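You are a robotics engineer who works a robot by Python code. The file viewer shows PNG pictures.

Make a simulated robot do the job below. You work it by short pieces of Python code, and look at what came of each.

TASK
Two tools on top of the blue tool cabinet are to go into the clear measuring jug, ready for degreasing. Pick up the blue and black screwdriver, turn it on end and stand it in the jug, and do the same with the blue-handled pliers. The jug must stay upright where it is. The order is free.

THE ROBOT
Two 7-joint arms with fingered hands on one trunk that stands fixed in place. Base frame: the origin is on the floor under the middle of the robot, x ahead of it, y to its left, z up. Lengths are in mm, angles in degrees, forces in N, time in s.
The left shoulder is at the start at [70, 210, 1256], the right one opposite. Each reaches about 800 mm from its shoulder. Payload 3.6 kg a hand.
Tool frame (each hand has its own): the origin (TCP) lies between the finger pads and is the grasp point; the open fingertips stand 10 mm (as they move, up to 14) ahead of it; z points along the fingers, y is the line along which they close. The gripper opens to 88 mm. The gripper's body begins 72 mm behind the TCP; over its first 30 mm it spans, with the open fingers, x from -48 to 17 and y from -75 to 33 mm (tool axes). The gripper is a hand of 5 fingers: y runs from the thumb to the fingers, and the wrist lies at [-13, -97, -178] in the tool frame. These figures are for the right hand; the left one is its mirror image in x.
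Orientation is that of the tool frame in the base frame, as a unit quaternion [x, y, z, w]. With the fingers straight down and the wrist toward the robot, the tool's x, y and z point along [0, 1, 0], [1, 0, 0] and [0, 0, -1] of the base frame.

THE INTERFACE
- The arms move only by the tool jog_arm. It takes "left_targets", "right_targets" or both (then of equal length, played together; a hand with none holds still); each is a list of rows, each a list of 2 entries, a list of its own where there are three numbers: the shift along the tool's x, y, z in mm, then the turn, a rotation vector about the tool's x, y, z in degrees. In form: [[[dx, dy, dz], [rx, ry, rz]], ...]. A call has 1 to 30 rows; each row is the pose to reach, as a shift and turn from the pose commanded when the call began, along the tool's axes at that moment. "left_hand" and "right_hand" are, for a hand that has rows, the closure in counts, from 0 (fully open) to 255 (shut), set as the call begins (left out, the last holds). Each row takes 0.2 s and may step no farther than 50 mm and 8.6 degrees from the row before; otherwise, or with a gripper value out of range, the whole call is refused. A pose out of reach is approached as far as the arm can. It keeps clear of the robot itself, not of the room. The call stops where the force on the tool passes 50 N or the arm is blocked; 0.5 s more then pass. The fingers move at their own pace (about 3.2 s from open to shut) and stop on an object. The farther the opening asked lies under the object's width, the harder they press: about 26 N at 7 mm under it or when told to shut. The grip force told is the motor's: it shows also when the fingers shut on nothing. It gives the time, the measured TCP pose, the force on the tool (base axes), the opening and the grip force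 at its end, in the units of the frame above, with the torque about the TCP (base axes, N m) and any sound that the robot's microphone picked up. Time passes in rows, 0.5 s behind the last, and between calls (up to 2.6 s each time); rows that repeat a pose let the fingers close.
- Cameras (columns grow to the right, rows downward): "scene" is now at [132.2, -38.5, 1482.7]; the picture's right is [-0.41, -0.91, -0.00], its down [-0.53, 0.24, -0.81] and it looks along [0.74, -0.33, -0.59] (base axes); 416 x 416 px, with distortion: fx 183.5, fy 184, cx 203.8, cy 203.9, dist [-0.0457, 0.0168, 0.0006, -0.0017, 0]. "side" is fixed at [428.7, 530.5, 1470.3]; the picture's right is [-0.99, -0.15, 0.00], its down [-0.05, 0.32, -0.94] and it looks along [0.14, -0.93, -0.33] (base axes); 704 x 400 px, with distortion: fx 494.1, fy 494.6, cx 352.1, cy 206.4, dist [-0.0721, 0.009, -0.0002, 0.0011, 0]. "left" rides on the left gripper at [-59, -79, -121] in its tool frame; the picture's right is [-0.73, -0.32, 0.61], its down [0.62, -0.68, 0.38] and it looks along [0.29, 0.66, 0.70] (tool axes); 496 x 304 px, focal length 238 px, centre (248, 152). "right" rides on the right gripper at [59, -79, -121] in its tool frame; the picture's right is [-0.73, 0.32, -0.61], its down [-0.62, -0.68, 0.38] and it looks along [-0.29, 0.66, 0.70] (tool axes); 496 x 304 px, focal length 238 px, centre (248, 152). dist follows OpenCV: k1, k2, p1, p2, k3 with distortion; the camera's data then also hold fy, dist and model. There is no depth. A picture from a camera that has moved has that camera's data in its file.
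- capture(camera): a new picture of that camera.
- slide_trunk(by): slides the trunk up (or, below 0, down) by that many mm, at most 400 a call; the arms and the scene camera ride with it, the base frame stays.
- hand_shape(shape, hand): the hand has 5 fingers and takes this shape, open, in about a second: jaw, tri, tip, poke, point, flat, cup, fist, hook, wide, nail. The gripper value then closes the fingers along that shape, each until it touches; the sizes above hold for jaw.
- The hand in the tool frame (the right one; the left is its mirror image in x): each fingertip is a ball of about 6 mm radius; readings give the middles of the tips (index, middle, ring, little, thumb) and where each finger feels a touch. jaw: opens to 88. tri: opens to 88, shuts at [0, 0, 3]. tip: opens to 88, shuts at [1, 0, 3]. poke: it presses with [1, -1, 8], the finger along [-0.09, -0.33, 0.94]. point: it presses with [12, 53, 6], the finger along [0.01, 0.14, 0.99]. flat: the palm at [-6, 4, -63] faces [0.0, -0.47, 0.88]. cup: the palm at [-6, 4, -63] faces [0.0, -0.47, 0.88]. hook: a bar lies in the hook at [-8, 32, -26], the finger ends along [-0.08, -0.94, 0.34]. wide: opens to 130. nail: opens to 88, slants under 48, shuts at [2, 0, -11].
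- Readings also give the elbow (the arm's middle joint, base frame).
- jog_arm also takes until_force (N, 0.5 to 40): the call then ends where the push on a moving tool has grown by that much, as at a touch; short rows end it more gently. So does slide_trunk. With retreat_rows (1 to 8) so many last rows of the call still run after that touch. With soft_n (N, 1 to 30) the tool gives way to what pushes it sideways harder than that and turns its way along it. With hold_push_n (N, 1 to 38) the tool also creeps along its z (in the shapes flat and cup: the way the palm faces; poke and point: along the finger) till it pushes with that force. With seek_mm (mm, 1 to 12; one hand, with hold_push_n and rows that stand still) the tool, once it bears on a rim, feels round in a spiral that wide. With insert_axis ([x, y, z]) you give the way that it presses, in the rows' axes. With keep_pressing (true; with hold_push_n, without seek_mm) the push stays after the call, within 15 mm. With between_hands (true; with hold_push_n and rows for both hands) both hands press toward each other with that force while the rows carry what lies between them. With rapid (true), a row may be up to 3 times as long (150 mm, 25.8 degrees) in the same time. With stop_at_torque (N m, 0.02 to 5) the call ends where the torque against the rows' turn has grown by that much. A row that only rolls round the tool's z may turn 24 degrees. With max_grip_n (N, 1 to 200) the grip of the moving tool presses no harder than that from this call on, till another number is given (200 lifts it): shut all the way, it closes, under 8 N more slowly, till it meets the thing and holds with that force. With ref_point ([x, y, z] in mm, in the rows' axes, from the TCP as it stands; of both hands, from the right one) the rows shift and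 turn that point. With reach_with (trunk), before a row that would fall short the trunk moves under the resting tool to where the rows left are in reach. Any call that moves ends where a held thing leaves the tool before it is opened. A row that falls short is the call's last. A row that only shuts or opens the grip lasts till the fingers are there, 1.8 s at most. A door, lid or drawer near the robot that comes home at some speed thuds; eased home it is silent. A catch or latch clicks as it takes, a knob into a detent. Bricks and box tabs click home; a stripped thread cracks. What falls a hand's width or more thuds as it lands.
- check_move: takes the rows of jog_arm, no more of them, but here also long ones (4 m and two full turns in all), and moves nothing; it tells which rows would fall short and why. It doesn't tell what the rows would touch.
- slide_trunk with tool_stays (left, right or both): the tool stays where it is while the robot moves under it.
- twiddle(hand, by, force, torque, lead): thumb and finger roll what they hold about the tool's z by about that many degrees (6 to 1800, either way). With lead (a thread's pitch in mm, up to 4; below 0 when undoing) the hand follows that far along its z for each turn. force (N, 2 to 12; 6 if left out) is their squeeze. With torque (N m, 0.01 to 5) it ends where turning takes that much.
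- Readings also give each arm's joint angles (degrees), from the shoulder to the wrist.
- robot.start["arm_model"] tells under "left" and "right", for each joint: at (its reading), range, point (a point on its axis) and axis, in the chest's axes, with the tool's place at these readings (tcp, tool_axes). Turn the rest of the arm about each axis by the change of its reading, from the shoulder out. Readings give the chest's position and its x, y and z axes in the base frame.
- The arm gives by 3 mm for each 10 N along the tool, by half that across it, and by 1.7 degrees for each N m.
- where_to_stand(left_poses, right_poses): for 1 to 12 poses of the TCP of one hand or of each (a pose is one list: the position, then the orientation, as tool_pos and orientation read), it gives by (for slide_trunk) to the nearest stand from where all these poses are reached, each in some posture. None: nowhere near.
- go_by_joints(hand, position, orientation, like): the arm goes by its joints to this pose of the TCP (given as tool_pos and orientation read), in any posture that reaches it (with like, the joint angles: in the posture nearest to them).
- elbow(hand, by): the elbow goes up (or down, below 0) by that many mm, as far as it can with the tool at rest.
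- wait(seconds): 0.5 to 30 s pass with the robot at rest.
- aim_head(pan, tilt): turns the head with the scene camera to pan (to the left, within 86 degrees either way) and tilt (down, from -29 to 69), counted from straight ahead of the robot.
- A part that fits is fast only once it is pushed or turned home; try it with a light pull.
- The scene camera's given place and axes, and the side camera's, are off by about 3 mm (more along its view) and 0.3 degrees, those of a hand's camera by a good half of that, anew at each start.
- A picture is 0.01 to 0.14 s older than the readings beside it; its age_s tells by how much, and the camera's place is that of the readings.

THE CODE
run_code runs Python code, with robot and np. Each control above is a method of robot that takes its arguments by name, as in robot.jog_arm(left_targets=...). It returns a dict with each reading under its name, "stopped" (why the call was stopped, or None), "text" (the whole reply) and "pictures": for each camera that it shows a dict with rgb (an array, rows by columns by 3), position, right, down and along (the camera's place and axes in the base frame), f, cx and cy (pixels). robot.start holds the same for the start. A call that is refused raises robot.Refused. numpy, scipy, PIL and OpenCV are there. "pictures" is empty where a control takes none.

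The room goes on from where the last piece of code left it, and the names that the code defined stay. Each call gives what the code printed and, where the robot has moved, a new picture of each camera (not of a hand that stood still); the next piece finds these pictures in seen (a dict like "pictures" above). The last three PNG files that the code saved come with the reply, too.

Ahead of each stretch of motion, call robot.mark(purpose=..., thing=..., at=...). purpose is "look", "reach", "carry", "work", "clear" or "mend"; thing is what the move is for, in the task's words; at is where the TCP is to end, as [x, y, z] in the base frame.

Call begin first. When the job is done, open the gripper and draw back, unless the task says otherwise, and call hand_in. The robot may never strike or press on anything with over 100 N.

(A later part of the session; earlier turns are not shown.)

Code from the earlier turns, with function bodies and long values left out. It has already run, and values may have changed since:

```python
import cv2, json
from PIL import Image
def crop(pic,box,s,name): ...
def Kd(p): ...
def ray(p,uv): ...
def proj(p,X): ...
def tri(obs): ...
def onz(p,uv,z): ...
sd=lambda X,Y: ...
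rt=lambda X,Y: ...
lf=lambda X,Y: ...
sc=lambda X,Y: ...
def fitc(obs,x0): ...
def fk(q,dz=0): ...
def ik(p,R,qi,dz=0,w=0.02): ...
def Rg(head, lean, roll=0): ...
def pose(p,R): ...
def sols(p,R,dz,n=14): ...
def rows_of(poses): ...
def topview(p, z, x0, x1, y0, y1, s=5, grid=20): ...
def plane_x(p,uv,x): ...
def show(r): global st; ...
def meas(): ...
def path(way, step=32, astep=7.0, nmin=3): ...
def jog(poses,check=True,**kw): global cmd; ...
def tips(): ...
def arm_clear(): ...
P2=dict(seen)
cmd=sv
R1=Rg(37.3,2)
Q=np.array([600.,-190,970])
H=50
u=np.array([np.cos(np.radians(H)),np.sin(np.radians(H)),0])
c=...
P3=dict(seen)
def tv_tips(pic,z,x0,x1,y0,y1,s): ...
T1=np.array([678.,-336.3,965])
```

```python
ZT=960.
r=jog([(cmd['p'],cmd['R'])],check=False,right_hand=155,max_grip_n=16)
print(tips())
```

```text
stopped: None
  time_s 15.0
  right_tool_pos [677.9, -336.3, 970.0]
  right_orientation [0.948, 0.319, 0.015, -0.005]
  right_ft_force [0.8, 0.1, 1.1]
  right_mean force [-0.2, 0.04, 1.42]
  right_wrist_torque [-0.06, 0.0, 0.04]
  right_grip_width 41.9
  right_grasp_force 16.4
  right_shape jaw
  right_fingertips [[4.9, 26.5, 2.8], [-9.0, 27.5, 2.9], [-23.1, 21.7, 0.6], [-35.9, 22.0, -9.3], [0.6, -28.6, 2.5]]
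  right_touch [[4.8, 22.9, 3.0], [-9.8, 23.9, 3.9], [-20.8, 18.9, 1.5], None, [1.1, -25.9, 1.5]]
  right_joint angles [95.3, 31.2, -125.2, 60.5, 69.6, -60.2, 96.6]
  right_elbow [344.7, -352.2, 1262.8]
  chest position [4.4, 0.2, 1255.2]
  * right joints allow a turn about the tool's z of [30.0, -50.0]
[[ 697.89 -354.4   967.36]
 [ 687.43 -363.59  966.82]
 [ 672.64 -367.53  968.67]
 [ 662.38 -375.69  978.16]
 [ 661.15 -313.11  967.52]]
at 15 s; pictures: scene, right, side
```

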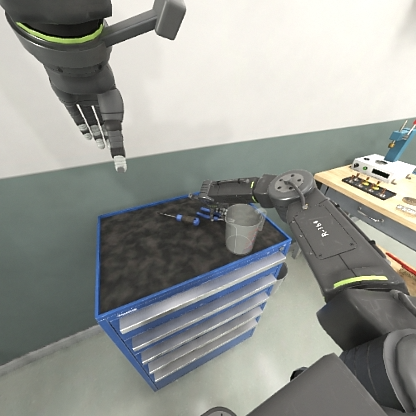

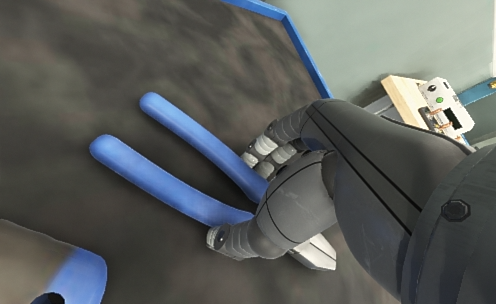

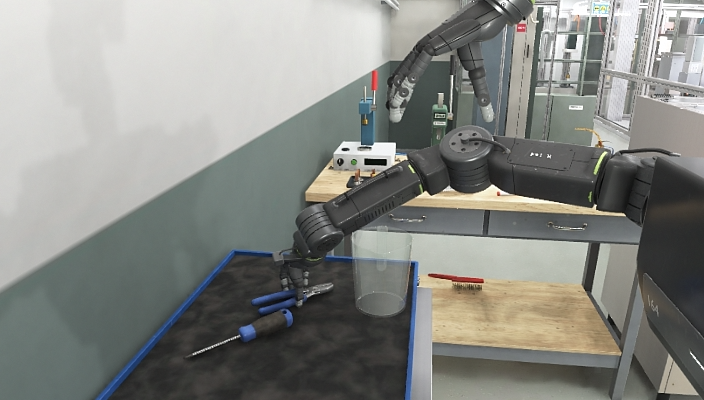

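```python
P4=dict(seen)
print([onz(P4['right'],uv,z) for uv,z in [((150,102),965),((103,148),965),((334,263),971)]])
T2=Q+48*u;R2=Rg(H,2)
robot.mark(purpose='mend',thing='blue-handled pliers',at=list(map(float,T2)))
r=jog(path([(np.array([678,-330,1015.]),R1),(np.array([660,-250,1032.]),Rg(44,2)),(T2+[2,-10,42],R2),(T2+[0,0,10],R2)],step=26))
print(arm_clear())
```

```text
[array([ 753.25, -302.66,  965.  ]), array([ 727.24, -270.07,  965.  ]), array([ 606.48, -391.8 ,  971.  ])]
stopped: None
  time_s 18.0
  right_tool_pos [631.2, -150.9, 980.8]
  right_orientation [0.905, 0.425, 0.016, -0.008]
  right_ft_force [-0.1, 0.0, -2.0]
  right_wrist_torque [-0.02, -0.03, 0.0]
  right_grip_width 39.9
  right_grasp_force 16.3
  right_shape jaw
  right_fingertips [[4.9, 26.5, 2.8], [-10.2, 26.3, 2.3], [-22.7, 22.1, -0.2], [-35.9, 22.0, -9.3], [-1.0, -28.3, 2.6]]
  right_touch [[5.0, 23.2, 3.6], [-8.7, 22.6, 1.9], [-22.1, 18.8, -0.1], None, [-0.2, -26.3, 0.3]]
  right_joint angles [98.4, 21.7, -121.3, 81.1, 63.3, -70.1, 110.8]
  right_elbow [361.6, -299.9, 1280.5]
  chest position [4.1, -0.6, 1254.1]
  * right joints allow a turn about the tool's z of [50.0, -60.0]
136.9232915955637
at 18 s; pictures: scene, right, side
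```

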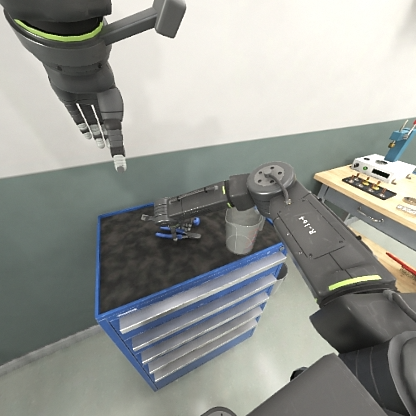

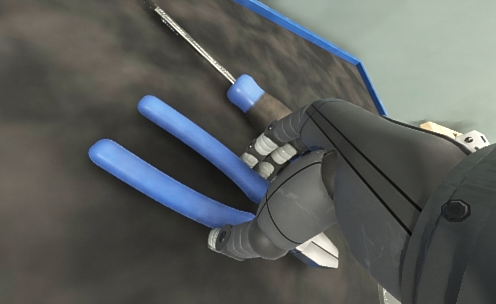

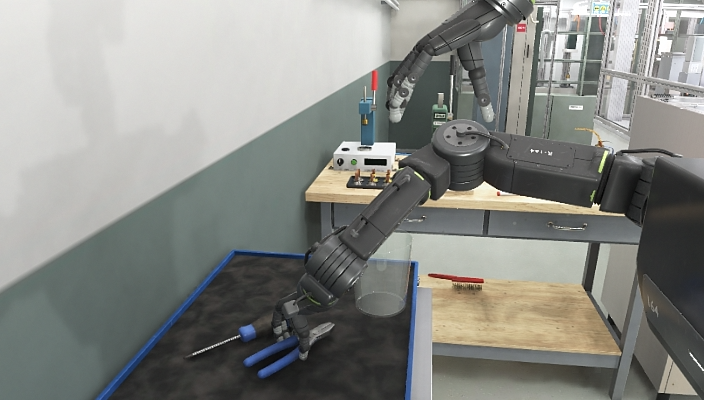

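```python
r=jog([(T2+[0,0,z],R2) for z in (6,3,1,0)],until_force=3.5)
Tp=cmd['p'].copy()
G2=Tp-54*u;G2[2]=972;RG2=Rg(H+1,13)
poses=[(Tp,cmd['R'])]*4+path([(Tp-12*u+[0,0,10],Rg(H,4)),(G2+[0,0,10],RG2)],step=18)
r=jog(poses,right_hand=80)
print(tips())
```

```text
stopped: None
  time_s 19.3
  right_tool_pos [628.2, -152.1, 969.1]
  right_orientation [0.905, 0.425, 0.016, -0.008]
  right_ft_force [0.1, -0.2, -1.6]
  right_wrist_torque [0.01, -0.02, 0.01]
  right_grip_width 39.9
  right_grasp_force 15.9
  right_shape jaw
  right_fingertips [[4.9, 26.5, 2.8], [-10.2, 26.3, 2.3], [-22.7, 22.1, -0.2], [-35.9, 22.0, -9.3], [0.0, -28.5, 3.0]]
  right_touch [[4.6, 23.2, 3.1], [-8.8, 22.9, 2.2], [-22.3, 18.5, 0.3], None, [0.4, -26.0, 1.3]]
  right_joint angles [97.2, 21.7, -121.6, 80.9, 62.3, -69.5, 111.6]
  right_elbow [364.3, -300.7, 1277.9]
  chest position [4.1, -0.6, 1254.1]
  * right joints allow a turn about the tool's z of [50.0, -60.0]
stopped: None
  time_s 22.4
  right_tool_pos [595.6, -195.0, 982.8]
  right_orientation [0.897, 0.428, 0.103, -0.05]
  right_ft_force [-1.0, 0.0, -0.1]
  right_wrist_torque [-0.02, -0.03, 0.0]
  right_grip_width 60.9
  right_grasp_force 0.0
  right_shape jaw
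  right_fingertips [[5.2, 35.5, 3.5], [-10.4, 35.6, 3.1], [-23.3, 36.8, 0.1], [-36.3, 37.6, -11.3], [0.2, -37.1, 3.5]]
  right_joint angles [101.2, 38.0, -123.6, 100.1, 50.6, -63.2, 122.7]
  right_elbow [323.4, -379.5, 1288.1]
  chest position [4.1, -0.9, 1252.8]
  * right joints allow a turn about the tool's z of [90.0, -160.0]
[[ 626.88 -212.77  980.52]
 [ 617.34 -224.71  977.36]
 [ 609.95 -235.76  977.35]
 [ 600.99 -248.13  985.49]
 [ 567.38 -170.89  979.49]]
at 22 s; pictures: scene, right, side
```

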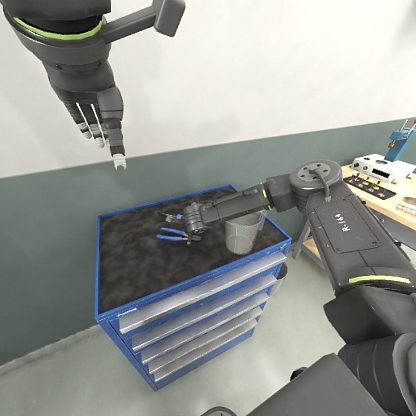

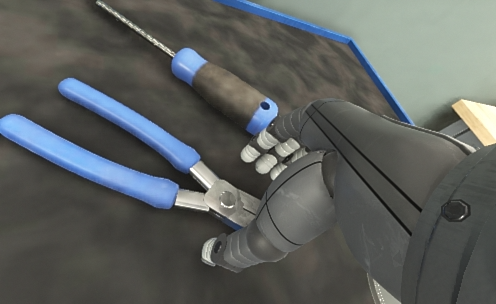

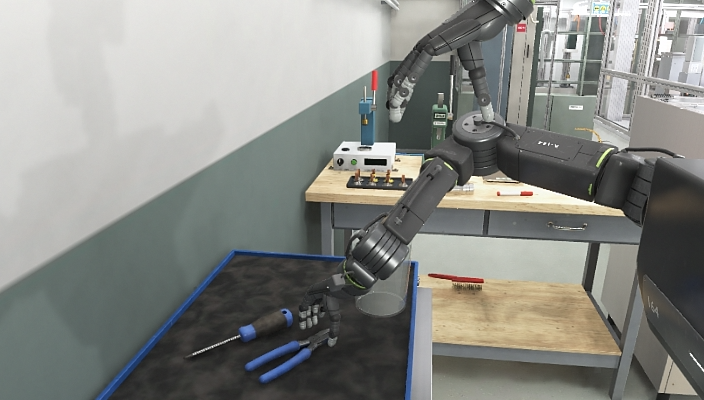

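```python
P5=dict(seen)
Image.fromarray(tv_tips(P5['right'],972,550,720,-270,-60,5)).save('a.png')
crop(P5['side'],(230,270,400,400),6,'b.png')
crop(P5['right'],(150,120,330,280),5,'c.png')
print(arm_clear())
```

```text
99.14623839655457
at 22 s; pictures: a.png, b.png, c.png
```

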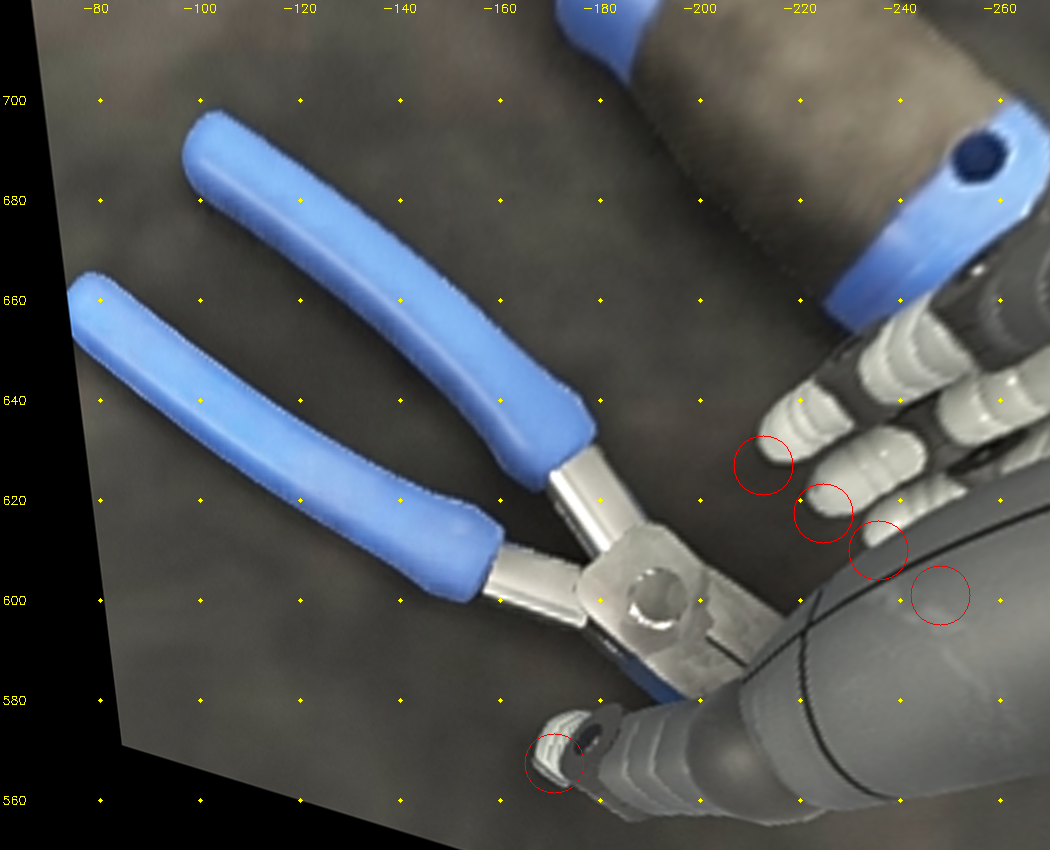

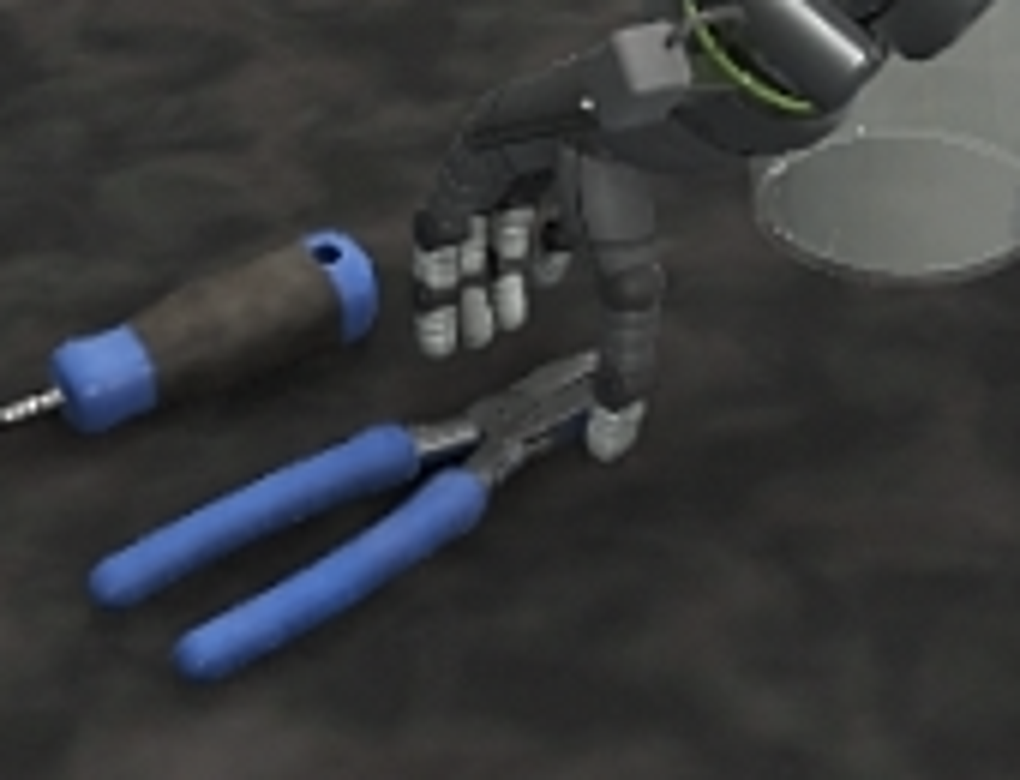

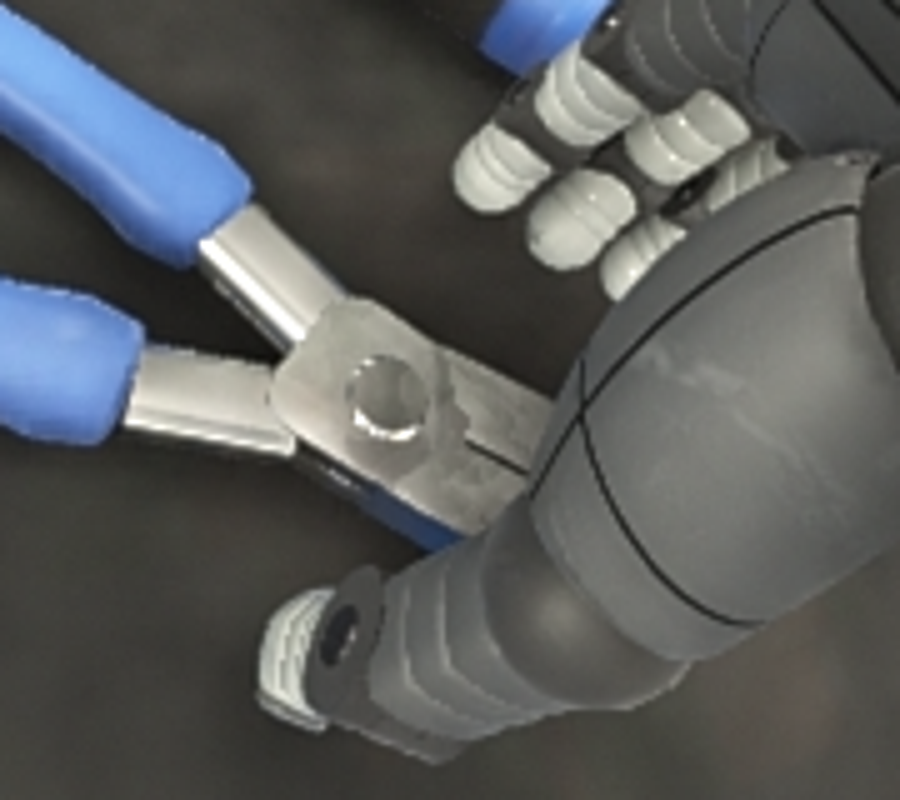

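```python
G2=np.array([597.,-194.6,971.0]);RG2=Rg(51.5,13)
robot.mark(purpose='reach',thing='blue-handled pliers',at=list(map(float,G2)))
r=jog([(G2+[0,0,z],RG2) for z in (7,3.5,1.2,0)],right_hand=140,until_force=3)
print(tips())
r=jog([(cmd['p'],cmd['R'])],check=False,right_hand=220,max_grip_n=24)
print(tips())
```

```text
stopped: None
  time_s 24.4
  right_tool_pos [595.6, -195.5, 972.5]
  right_orientation [0.894, 0.433, 0.102, -0.052]
  right_ft_force [0.1, 0.2, 1.1]
  right_wrist_torque [-0.01, -0.03, 0.0]
  right_grip_width 39.5
  right_grasp_force 0.1
  right_shape jaw
  right_fingertips [[4.9, 26.1, 3.4], [-9.9, 25.4, 2.7], [-22.9, 25.9, 0.4], [-35.7, 28.3, -10.3], [0.0, -26.1, 2.5]]
  right_touch [None, [-12.7, 25.0, 10.4], [-26.0, 25.5, 6.6], None, None]
  right_joint angles [99.8, 38.0, -123.7, 99.6, 49.2, -62.3, 123.0]
  right_elbow [328.9, -379.9, 1284.1]
  chest position [4.1, -0.6, 1253.8]
  * right joints allow a turn about the tool's z of [90.0, -160.0]
[[ 619.51 -207.31  970.18]
 [ 609.93 -218.31  967.5 ]
 [ 602.15 -228.96  966.78]
 [ 594.83 -242.17  974.28]
 [ 575.46 -178.88  970.19]]
stopped: None
  time_s 25.9
  right_tool_pos [595.6, -195.3, 972.2]
  right_orientation [0.894, 0.434, 0.102, -0.05]
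  right_ft_force [0.3, 0.9, 3.7]
  right_mean force [0.06, 0.25, 2.68]
  right_wrist_torque [-0.1, -0.04, 0.07]
  right_grip_width 15.4
  right_grasp_force 18.6
  right_shape jaw
  right_fingertips [[4.1, 1.8, -0.8], [-9.4, 18.0, 2.5], [-23.0, 14.6, -0.2], [-35.5, 12.5, -10.6], [3.9, -9.0, 1.7]]
  right_touch [[1.1, -1.0, -2.4], [-9.6, 14.9, 3.9], [-21.8, 12.7, -0.1], None, [2.9, -5.7, 0.8]]
  right_joint angles [99.7, 37.9, -123.7, 99.6, 49.0, -62.2, 123.0]
  right_elbow [328.9, -379.9, 1284.1]
  chest position [3.9, -0.5, 1253.8]
  * right joints allow a turn about the tool's z of [90.0, -160.0]
[[ 599.37 -193.42  973.9 ]
 [ 604.43 -213.18  967.63]
 [ 593.18 -221.97  967.19]
 [ 582.56 -232.09  974.5 ]
 [ 591.11 -186.45  971.43]]
at 26 s; pictures: scene, right, side
```

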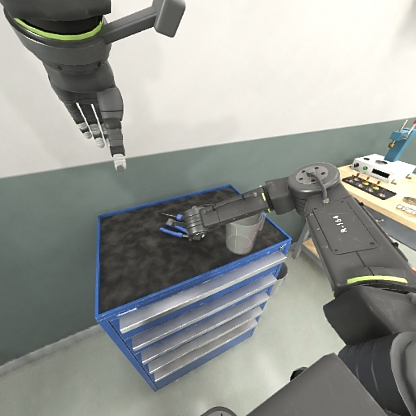

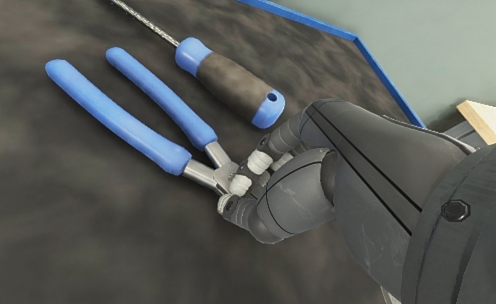

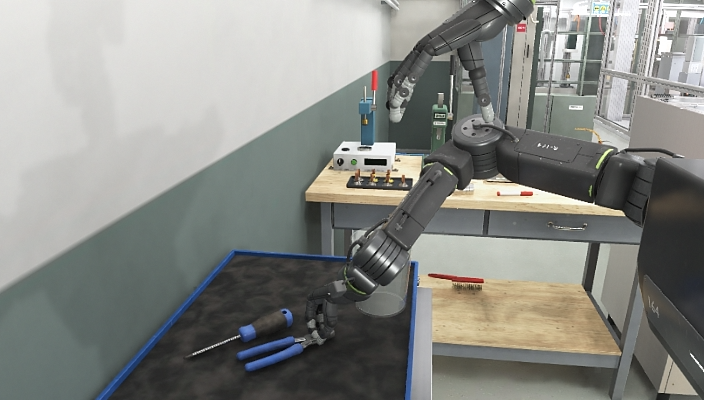

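```python
P6=dict(seen)
Image.fromarray(tv_tips(P6['right'],969,550,740,-270,-80,5)).save('a.png')
crop(P6['side'],(230,270,400,400),6,'b.png')
crop(P6['right'],(150,100,330,260),5,'c.png')
# thickness of the head from the picture before
c5=lambda X,Y:(P5['right'],(150+X/5,120+Y/5))
for z in (968,970,972):
    a=onz(*c5(380,486),z);b=onz(*c5(460,533),z);d=(b-a)/np.linalg.norm(b-a);n=np.array([-d[1],d[0],0])
    o,v=ray(*c5(410,538));X=o+v*((a-o)@n)/(v@n)
    print(z,'pivot',onz(*c5(388,395),z),'lower edge',X,'width',(onz(*c5(500,378),z)-a)@n)
print(tri([c5(388,395),(P5['side'],(230+510/6,270+412/6))]))
```

```text
968 pivot [ 602.02 -193.51  968.  ] lower edge [ 584.13 -195.79  958.78] width 24.180126926576712
970 pivot [ 601.37 -192.53  970.  ] lower edge [ 583.72 -194.78  960.91] width 23.849571534552307
972 pivot [ 600.72 -191.55  972.  ] lower edge [ 583.32 -193.77  963.03] width 23.519016142528073
(array([ 603.44, -194.79,  965.51]), array([0.59, 0.59]))
at 26 s; pictures: a.png, b.png, c.png
```

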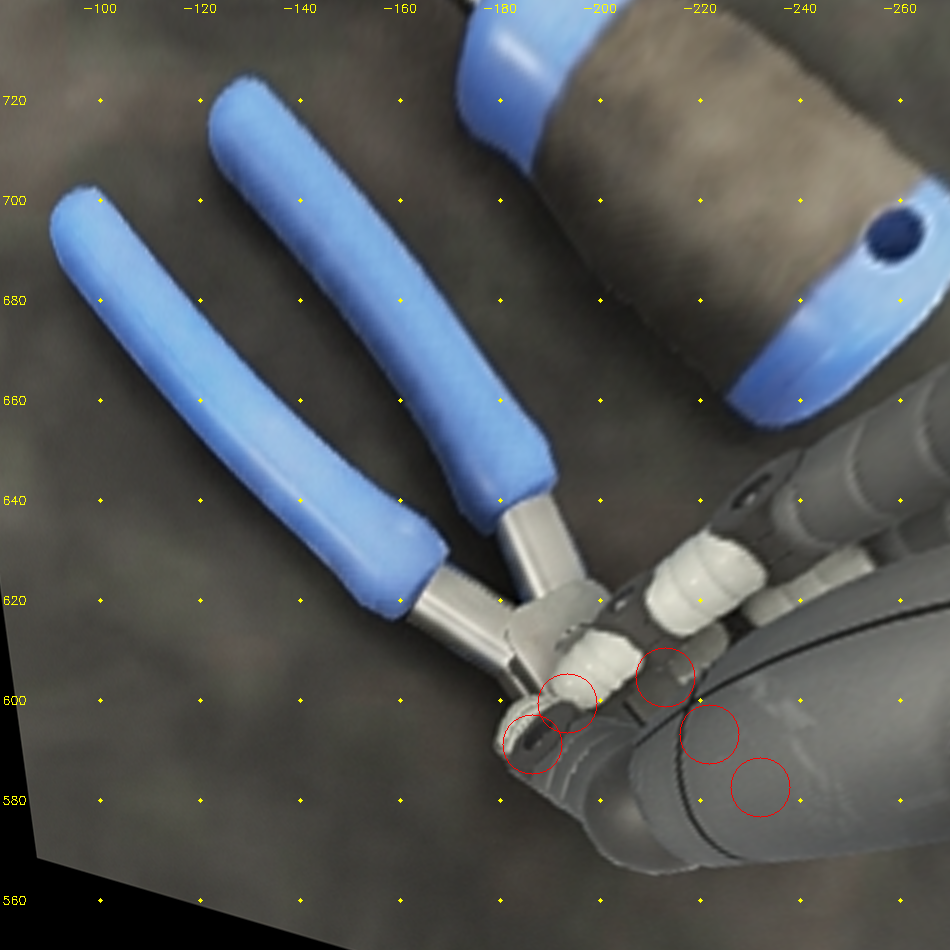

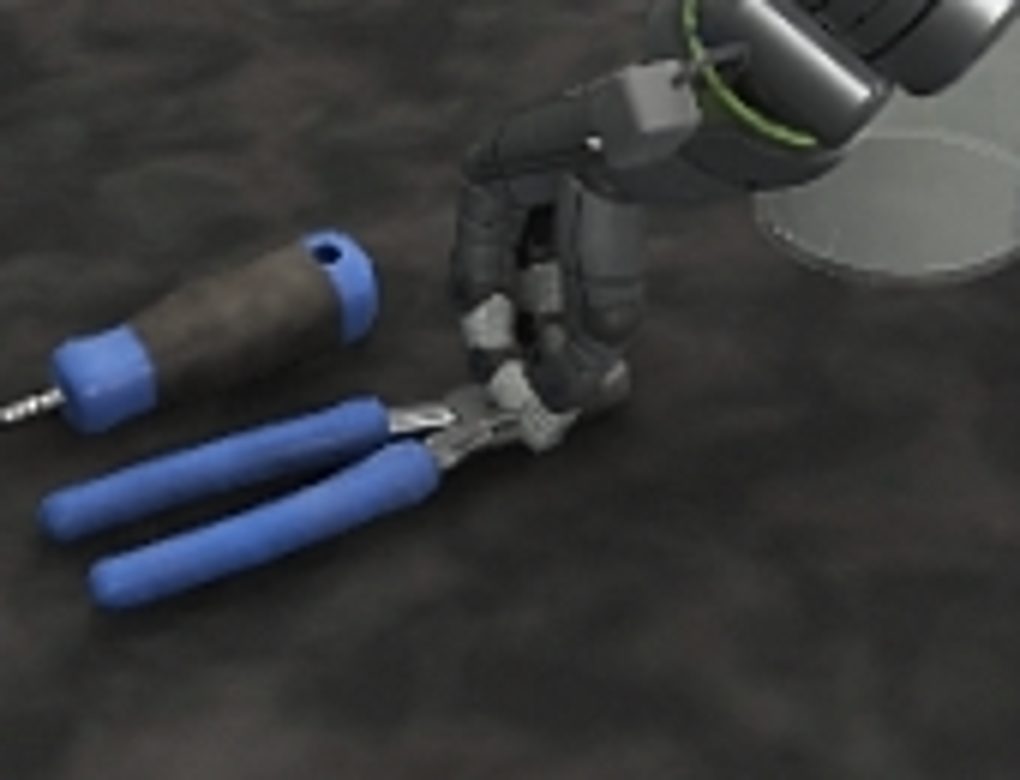

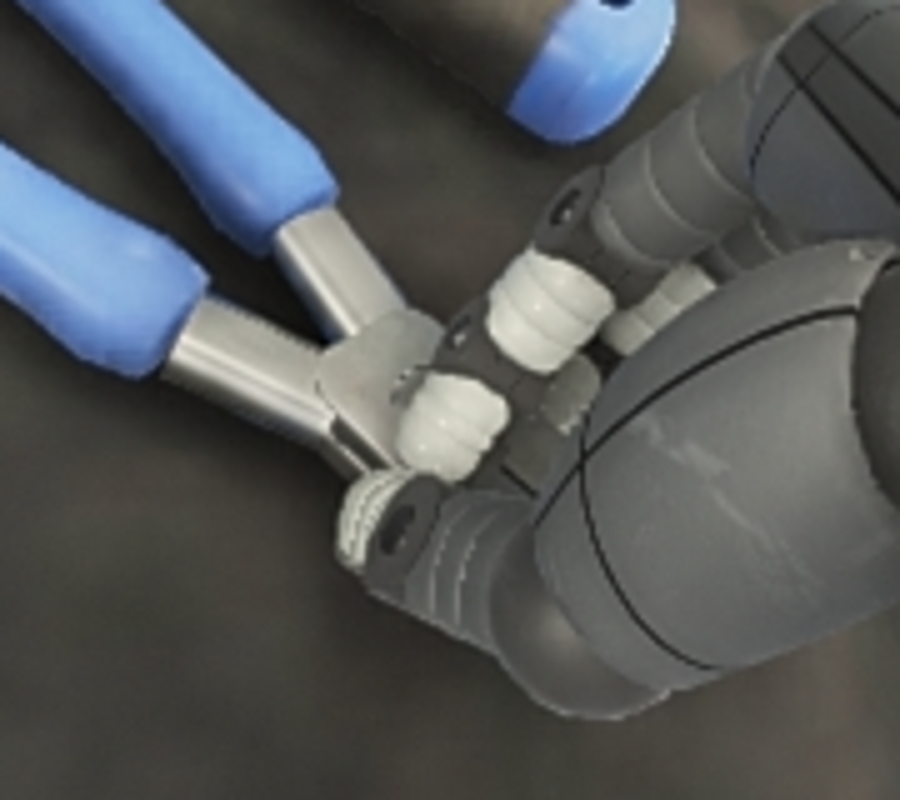

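```python
G3=np.array([607.,-199,968.6]);RG3=Rg(39.3,3)
robot.mark(purpose='mend',thing='blue-handled pliers',at=list(map(float,G3)))
poses=[(cmd['p'],cmd['R'])]*4+path([(G3+[0,0,4],RG3)],astep=6)
r=jog(poses,right_hand=120)
print(tips())
P7={'right':robot.capture(camera='right')['pictures']['right']}
Image.fromarray(tv_tips(P7['right'],969.5,550,740,-270,-80,5)).save('a.png')
```

```text
stopped: None
  time_s 29.5
  right_tool_pos [605.5, -201.0, 971.5]
  right_orientation [0.941, 0.338, 0.025, -0.01]
  right_ft_force [-0.5, 0.2, -0.2]
  right_wrist_torque [-0.02, -0.03, 0.02]
  right_grip_width 46.7
  right_grasp_force 0.1
  right_shape jaw
  right_fingertips [[5.5, 28.6, 2.9], [-9.2, 30.0, 3.8], [-23.7, 30.3, 0.4], [-35.9, 30.7, -10.4], [-0.3, -29.9, 3.0]]
  right_joint angles [98.8, 28.3, -123.0, 87.8, 62.0, -74.1, 121.2]
  right_elbow [351.4, -334.3, 1281.6]
  chest position [2.8, -0.6, 1255.1]
  * right joints allow a turn about the tool's z of [50.0, -70.0]
[[ 628.05 -219.46  968.85]
 [ 617.66 -229.85  967.15]
 [ 606.54 -239.42  969.77]
 [ 596.96 -247.86  979.9 ]
 [ 586.36 -178.02  968.55]]
at 29 s; pictures: scene, right, side, a.png
```

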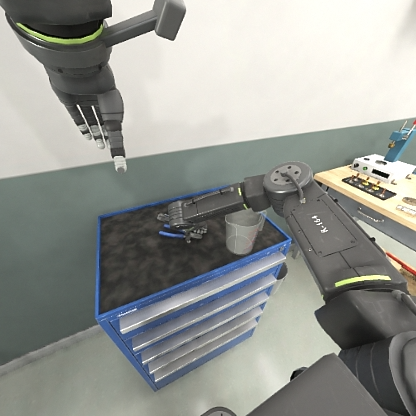

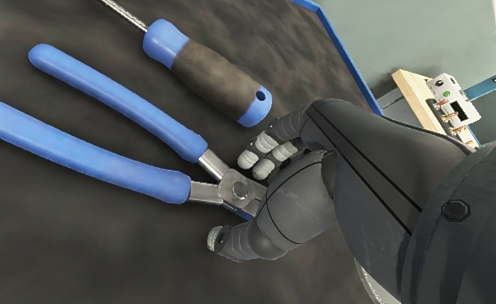

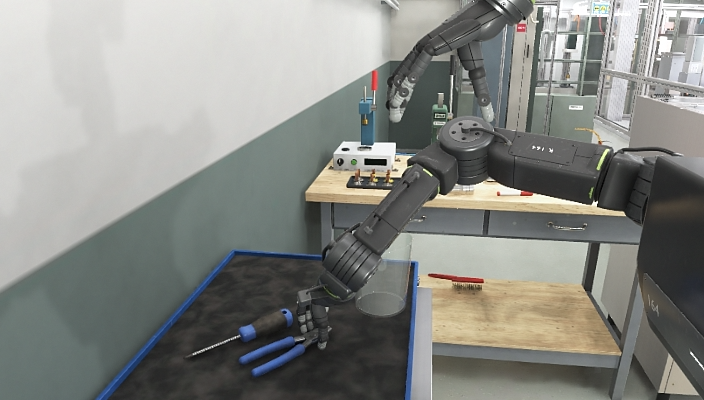

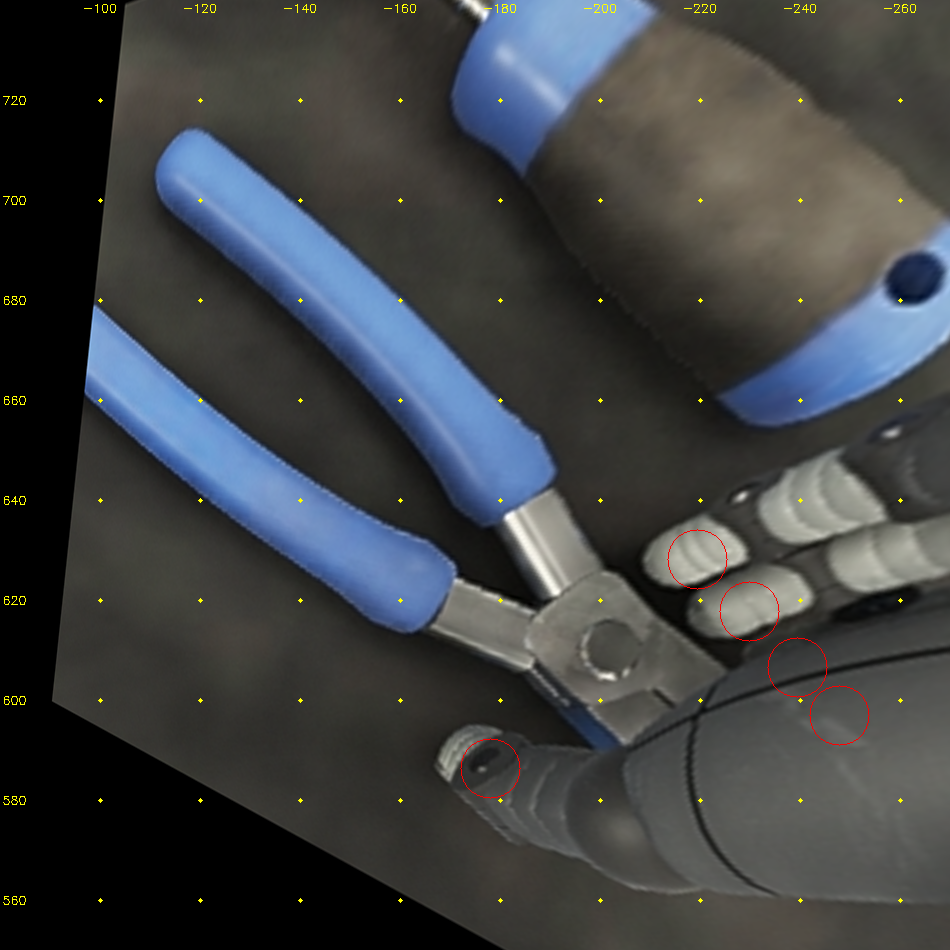

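```python
G3=np.array([609.8,-202.4,968.4]);RG3=Rg(47,2)
r=jog(path([(G3+[0,0,2.5],RG3)],astep=5)+[(G3+[0,0,1],RG3),(G3,RG3)],right_hand=150,until_force=5)
print(tips())
r=jog([(cmd['p'],cmd['R'])],check=False,right_hand=212,max_grip_n=14)
print(tips())
```

```text
stopped: None
  time_s 31.0
  right_tool_pos [609.7, -203.6, 968.9]
  right_orientation [0.917, 0.398, 0.019, -0.007]
  right_ft_force [1.3, 0.1, 4.0]
  right_wrist_torque [-0.1, -0.01, 0.02]
  right_grip_width 36.9
  right_grasp_force 0.0
  right_shape jaw
  right_fingertips [[4.5, 24.0, 2.6], [-8.8, 24.9, 3.4], [-22.9, 25.2, 0.5], [-35.4, 27.0, -9.8], [-0.3, -24.2, 2.5]]
  right_touch [None, [-13.8, 22.2, 10.1], None, None, None]
  right_joint angles [98.9, 30.1, -123.5, 88.7, 59.4, -69.9, 114.8]
  right_elbow [347.9, -341.7, 1285.6]
  chest position [2.5, -0.5, 1255.2]
  * right joints allow a turn about the tool's z of [50.0, -60.0]
[[ 630.38 -216.63  966.54]
 [ 621.98 -226.93  965.2 ]
 [ 612.49 -237.51  967.53]
 [ 604.98 -248.15  977.32]
 [ 591.89 -187.22  966.33]]
stopped: stopped in row 1 (right hand): the held thing left the tool; the commanded pose is now the measured one
  time_s 32.4
  right_tool_pos [609.0, -203.6, 967.4]
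  right_orientation [0.917, 0.398, 0.019, -0.008]
  right_ft_force [0.3, 0.0, 1.1]
  right_mean force [0.52, -0.27, 1.98]
  right_wrist_torque [0.0, 0.01, -0.02]
  right_grip_width 14.7
  right_grasp_force 0.0
  right_shape jaw
  right_fingertips [[5.3, 8.2, 1.6], [-9.1, 12.0, 2.3], [-23.1, 14.7, -0.9], [-35.5, 14.4, -9.8], [1.3, 0.2, -2.2]]
  right_touch [None, [-10.9, 9.1, 3.9], None, None, None]
  right_joint angles [98.8, 30.0, -123.5, 88.7, 59.4, -69.8, 114.9]
  right_elbow [347.9, -341.7, 1285.6]
  chest position [2.7, -0.7, 1255.1]
  * right joints allow a turn about the tool's z of [50.0, -60.0]
  * stopped in row 1 (right hand) the held thing left the tool; the commanded pose is now the measured one
[[ 618.65 -205.28  966.02]
 [ 611.62 -218.37  964.73]
 [ 603.95 -230.53  967.35]
 [ 595.01 -239.64  975.73]
 [ 609.97 -202.85  969.65]]
at 32 s; pictures: scene, right, side
```

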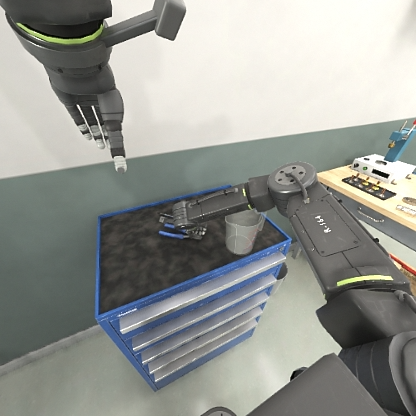

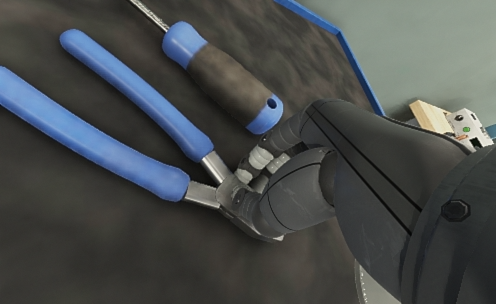

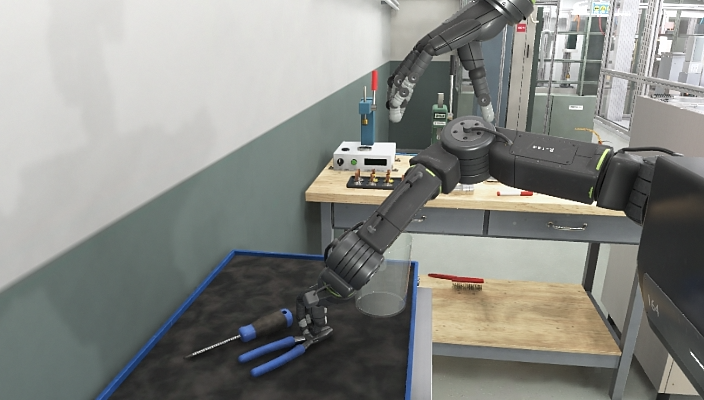

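```python
P8={c:robot.capture(camera=c)['pictures'][c] for c in ('left','right','side')}
Image.fromarray(tv_tips(P8['right'],968,550,740,-270,-80,5)).save('a.png')
crop(P8['side'],(230,270,400,400),6,'b.png')
crop(P8['right'],(150,100,330,260),5,'c.png')
```

```text
at 32 s; pictures: a.png, b.png, c.png
```

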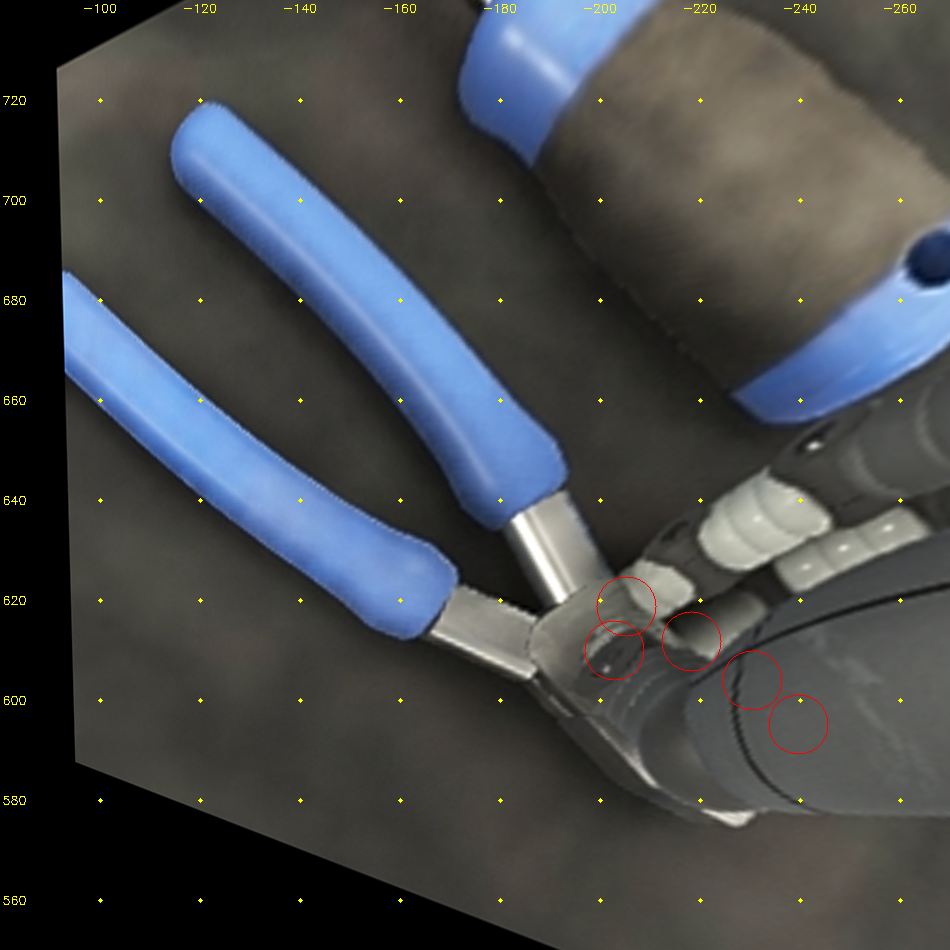

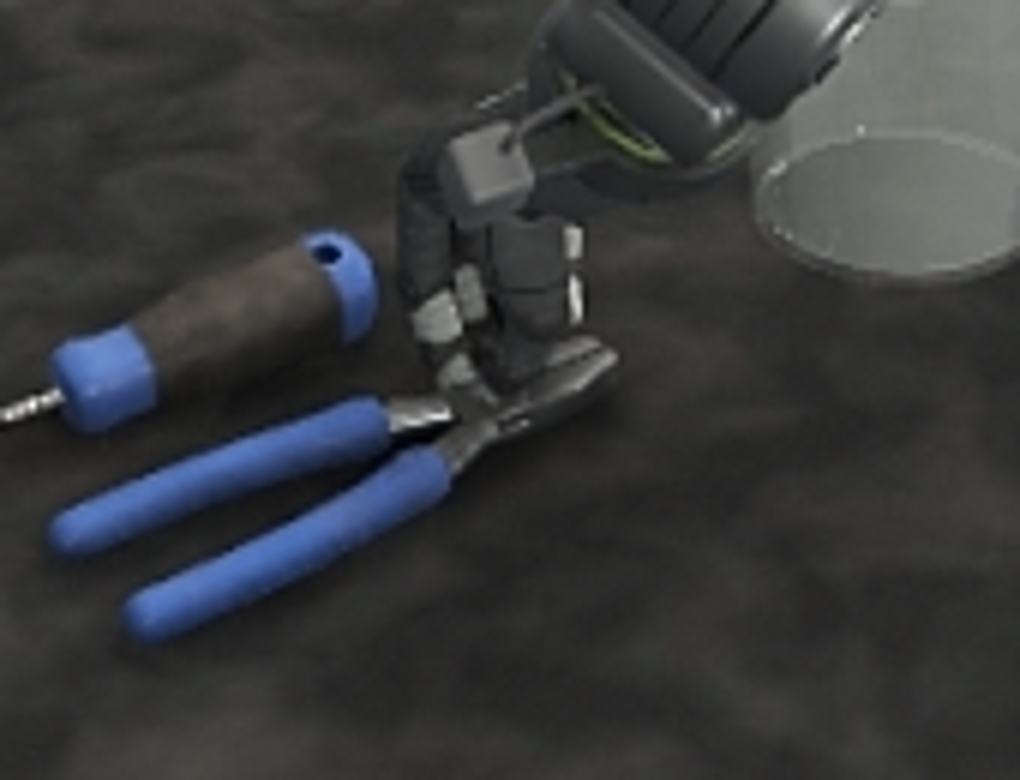

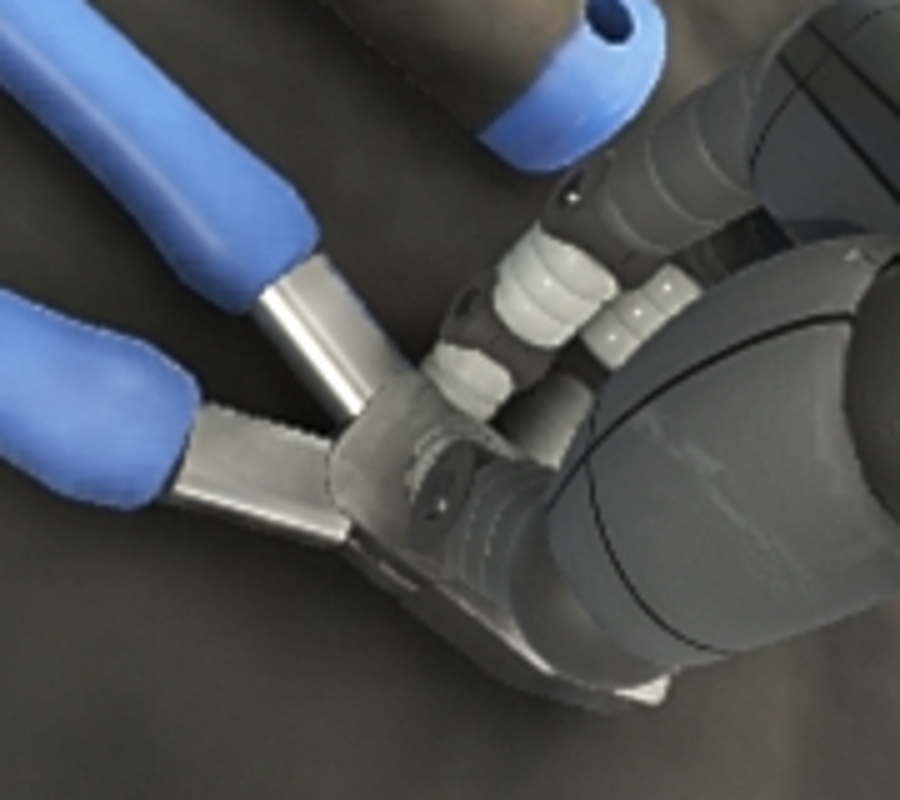

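```python
G4=np.array([595.,-219.5,968.4]);RG4=Rg(47.5,0)
robot.mark(purpose='mend',thing='blue-handled pliers',at=list(map(float,G4)))
pp=cmd['p']+[0,0,1.5]
poses=[(pp,cmd['R'])]*5+[(pp+(G4+[0,0,2.5]-pp)*f,RG4) for f in (.25,.7,1)]
r=jog(poses,right_hand=135)
print(tips())
P9={c:robot.capture(camera=c)['pictures'][c] for c in ('right','side')}
Image.fromarray(tv_tips(P9['right'],969,550,740,-270,-80,5)).save('a.png')
crop(P9['side'],(230,270,400,400),6,'b.png')
```

```text
stopped: None
  time_s 34.8
  right_tool_pos [594.8, -218.5, 970.7]
  right_orientation [0.915, 0.403, 0.002, 0.001]
  right_ft_force [1.2, 1.3, -0.2]
  right_wrist_torque [-0.01, -0.01, 0.0]
  right_grip_width 41.2
  right_grasp_force 0.0
  right_shape jaw
  right_fingertips [[5.5, 26.9, 3.2], [-9.1, 26.9, 4.6], [-22.7, 27.2, -0.5], [-36.5, 28.0, -9.5], [0.5, -26.9, 1.7]]
  right_touch [None, None, None, None, [-4.9, -28.1, 0.1]]
  right_joint angles [100.1, 32.9, -124.3, 92.7, 58.9, -71.5, 114.2]
  right_elbow [339.0, -360.0, 1289.9]
  chest position [3.2, -0.6, 1255.1]
  * right joints allow a turn about the tool's z of [50.0, -60.0]
[[ 618.37 -232.6   967.61]
 [ 608.52 -243.37  966.17]
 [ 599.54 -253.61  971.23]
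 [ 590.78 -264.33  980.19]
 [ 575.3  -199.97  968.91]]
at 35 s; pictures: scene, right, side, a.png, b.png
```

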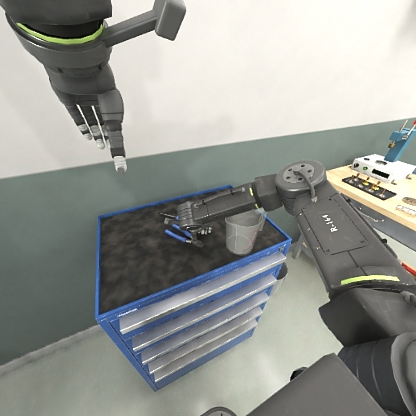

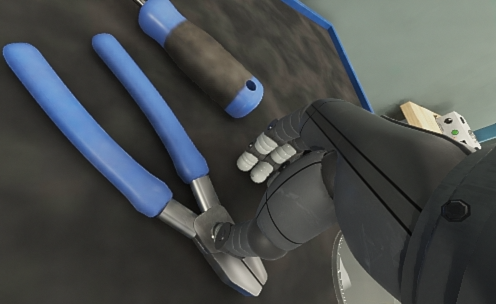

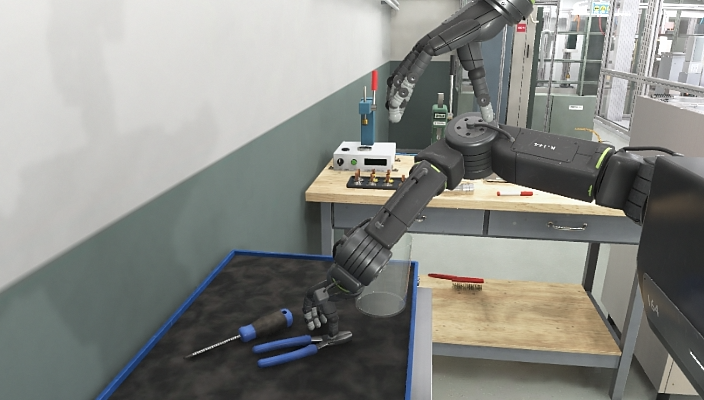

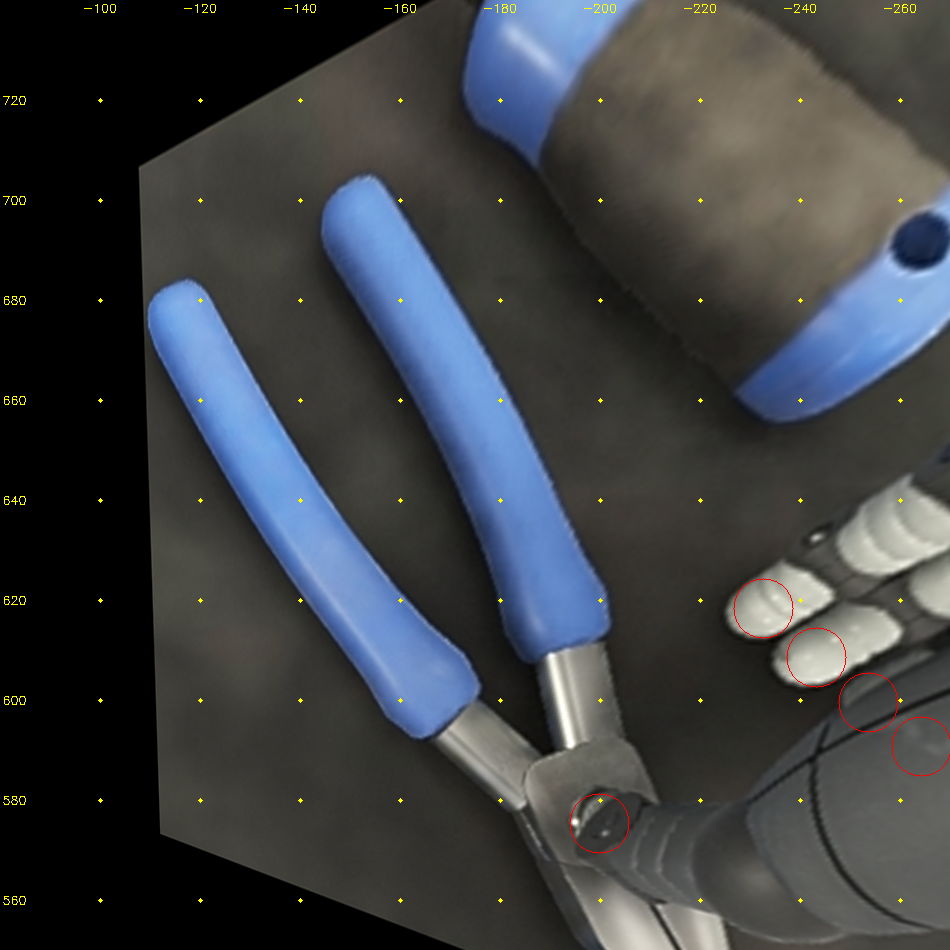

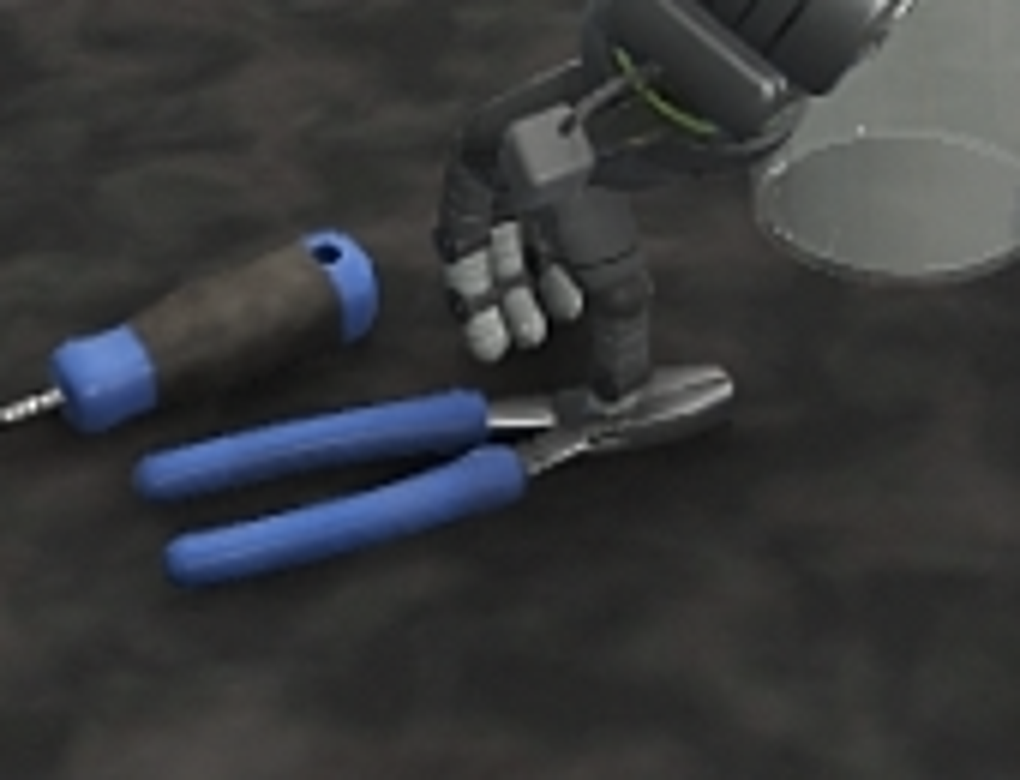

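```python
G4=np.array([560.3,-208.9,968.4]);RG4=Rg(29.5,0)
print(robot.check_move(right_targets=rows_of([(G4+[0,0,20],RG4),(G4,RG4)]))['text'])
robot.mark(purpose='mend',thing='blue-handled pliers',at=list(map(float,G4)))
pp=cmd['p']+[1,1,0]
r=jog([(pp+[0,0,z],cmd['R']) for z in (3,9,16,21)])
print(tips())
P9={c:robot.capture(camera=c)['pictures'][c] for c in ('right','side')}
Image.fromarray(tv_tips(P9['right'],970,520,720,-270,-80,5)).save('a.png')
crop(P9['side'],(230,270,400,400),6,'b.png')
```

```text
every row is in reach
right fingertips at the last pose, as now bent (base frame): [[578.0, -229.0, 967.0], [566.0, -236.0, 966.0], [554.0, -243.0, 970.0], [543.0, -251.0, 980.0], [548.0, -184.0, 968.0]]
stopped: None
  time_s 36.1
  right_tool_pos [596.7, -218.2, 993.4]
  right_orientation [0.915, 0.403, 0.002, 0.0]
  right_ft_force [-0.2, -1.0, -0.6]
  right_wrist_torque [-0.01, 0.0, -0.03]
  right_grip_width 41.7
  right_grasp_force 0.0
  right_shape jaw
  right_fingertips [[5.5, 26.9, 3.2], [-9.1, 26.9, 4.6], [-22.7, 27.2, -0.5], [-36.5, 28.0, -9.5], [-0.3, -28.2, 2.3]]
  right_joint angles [102.2, 33.5, -122.9, 93.5, 60.7, -73.3, 112.1]
  right_elbow [332.9, -357.0, 1295.9]
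  chest position [2.7, -0.7, 1255.1]
  * right joints allow a turn about the tool's z of [50.0, -60.0]
[[ 620.27 -232.3   990.26]
 [ 610.42 -243.07  988.81]
 [ 601.44 -253.31  993.86]
 [ 592.68 -264.05 1002.81]
 [ 575.7  -199.38  991.05]]
at 36 s; pictures: scene, right, side, a.png, b.png
```

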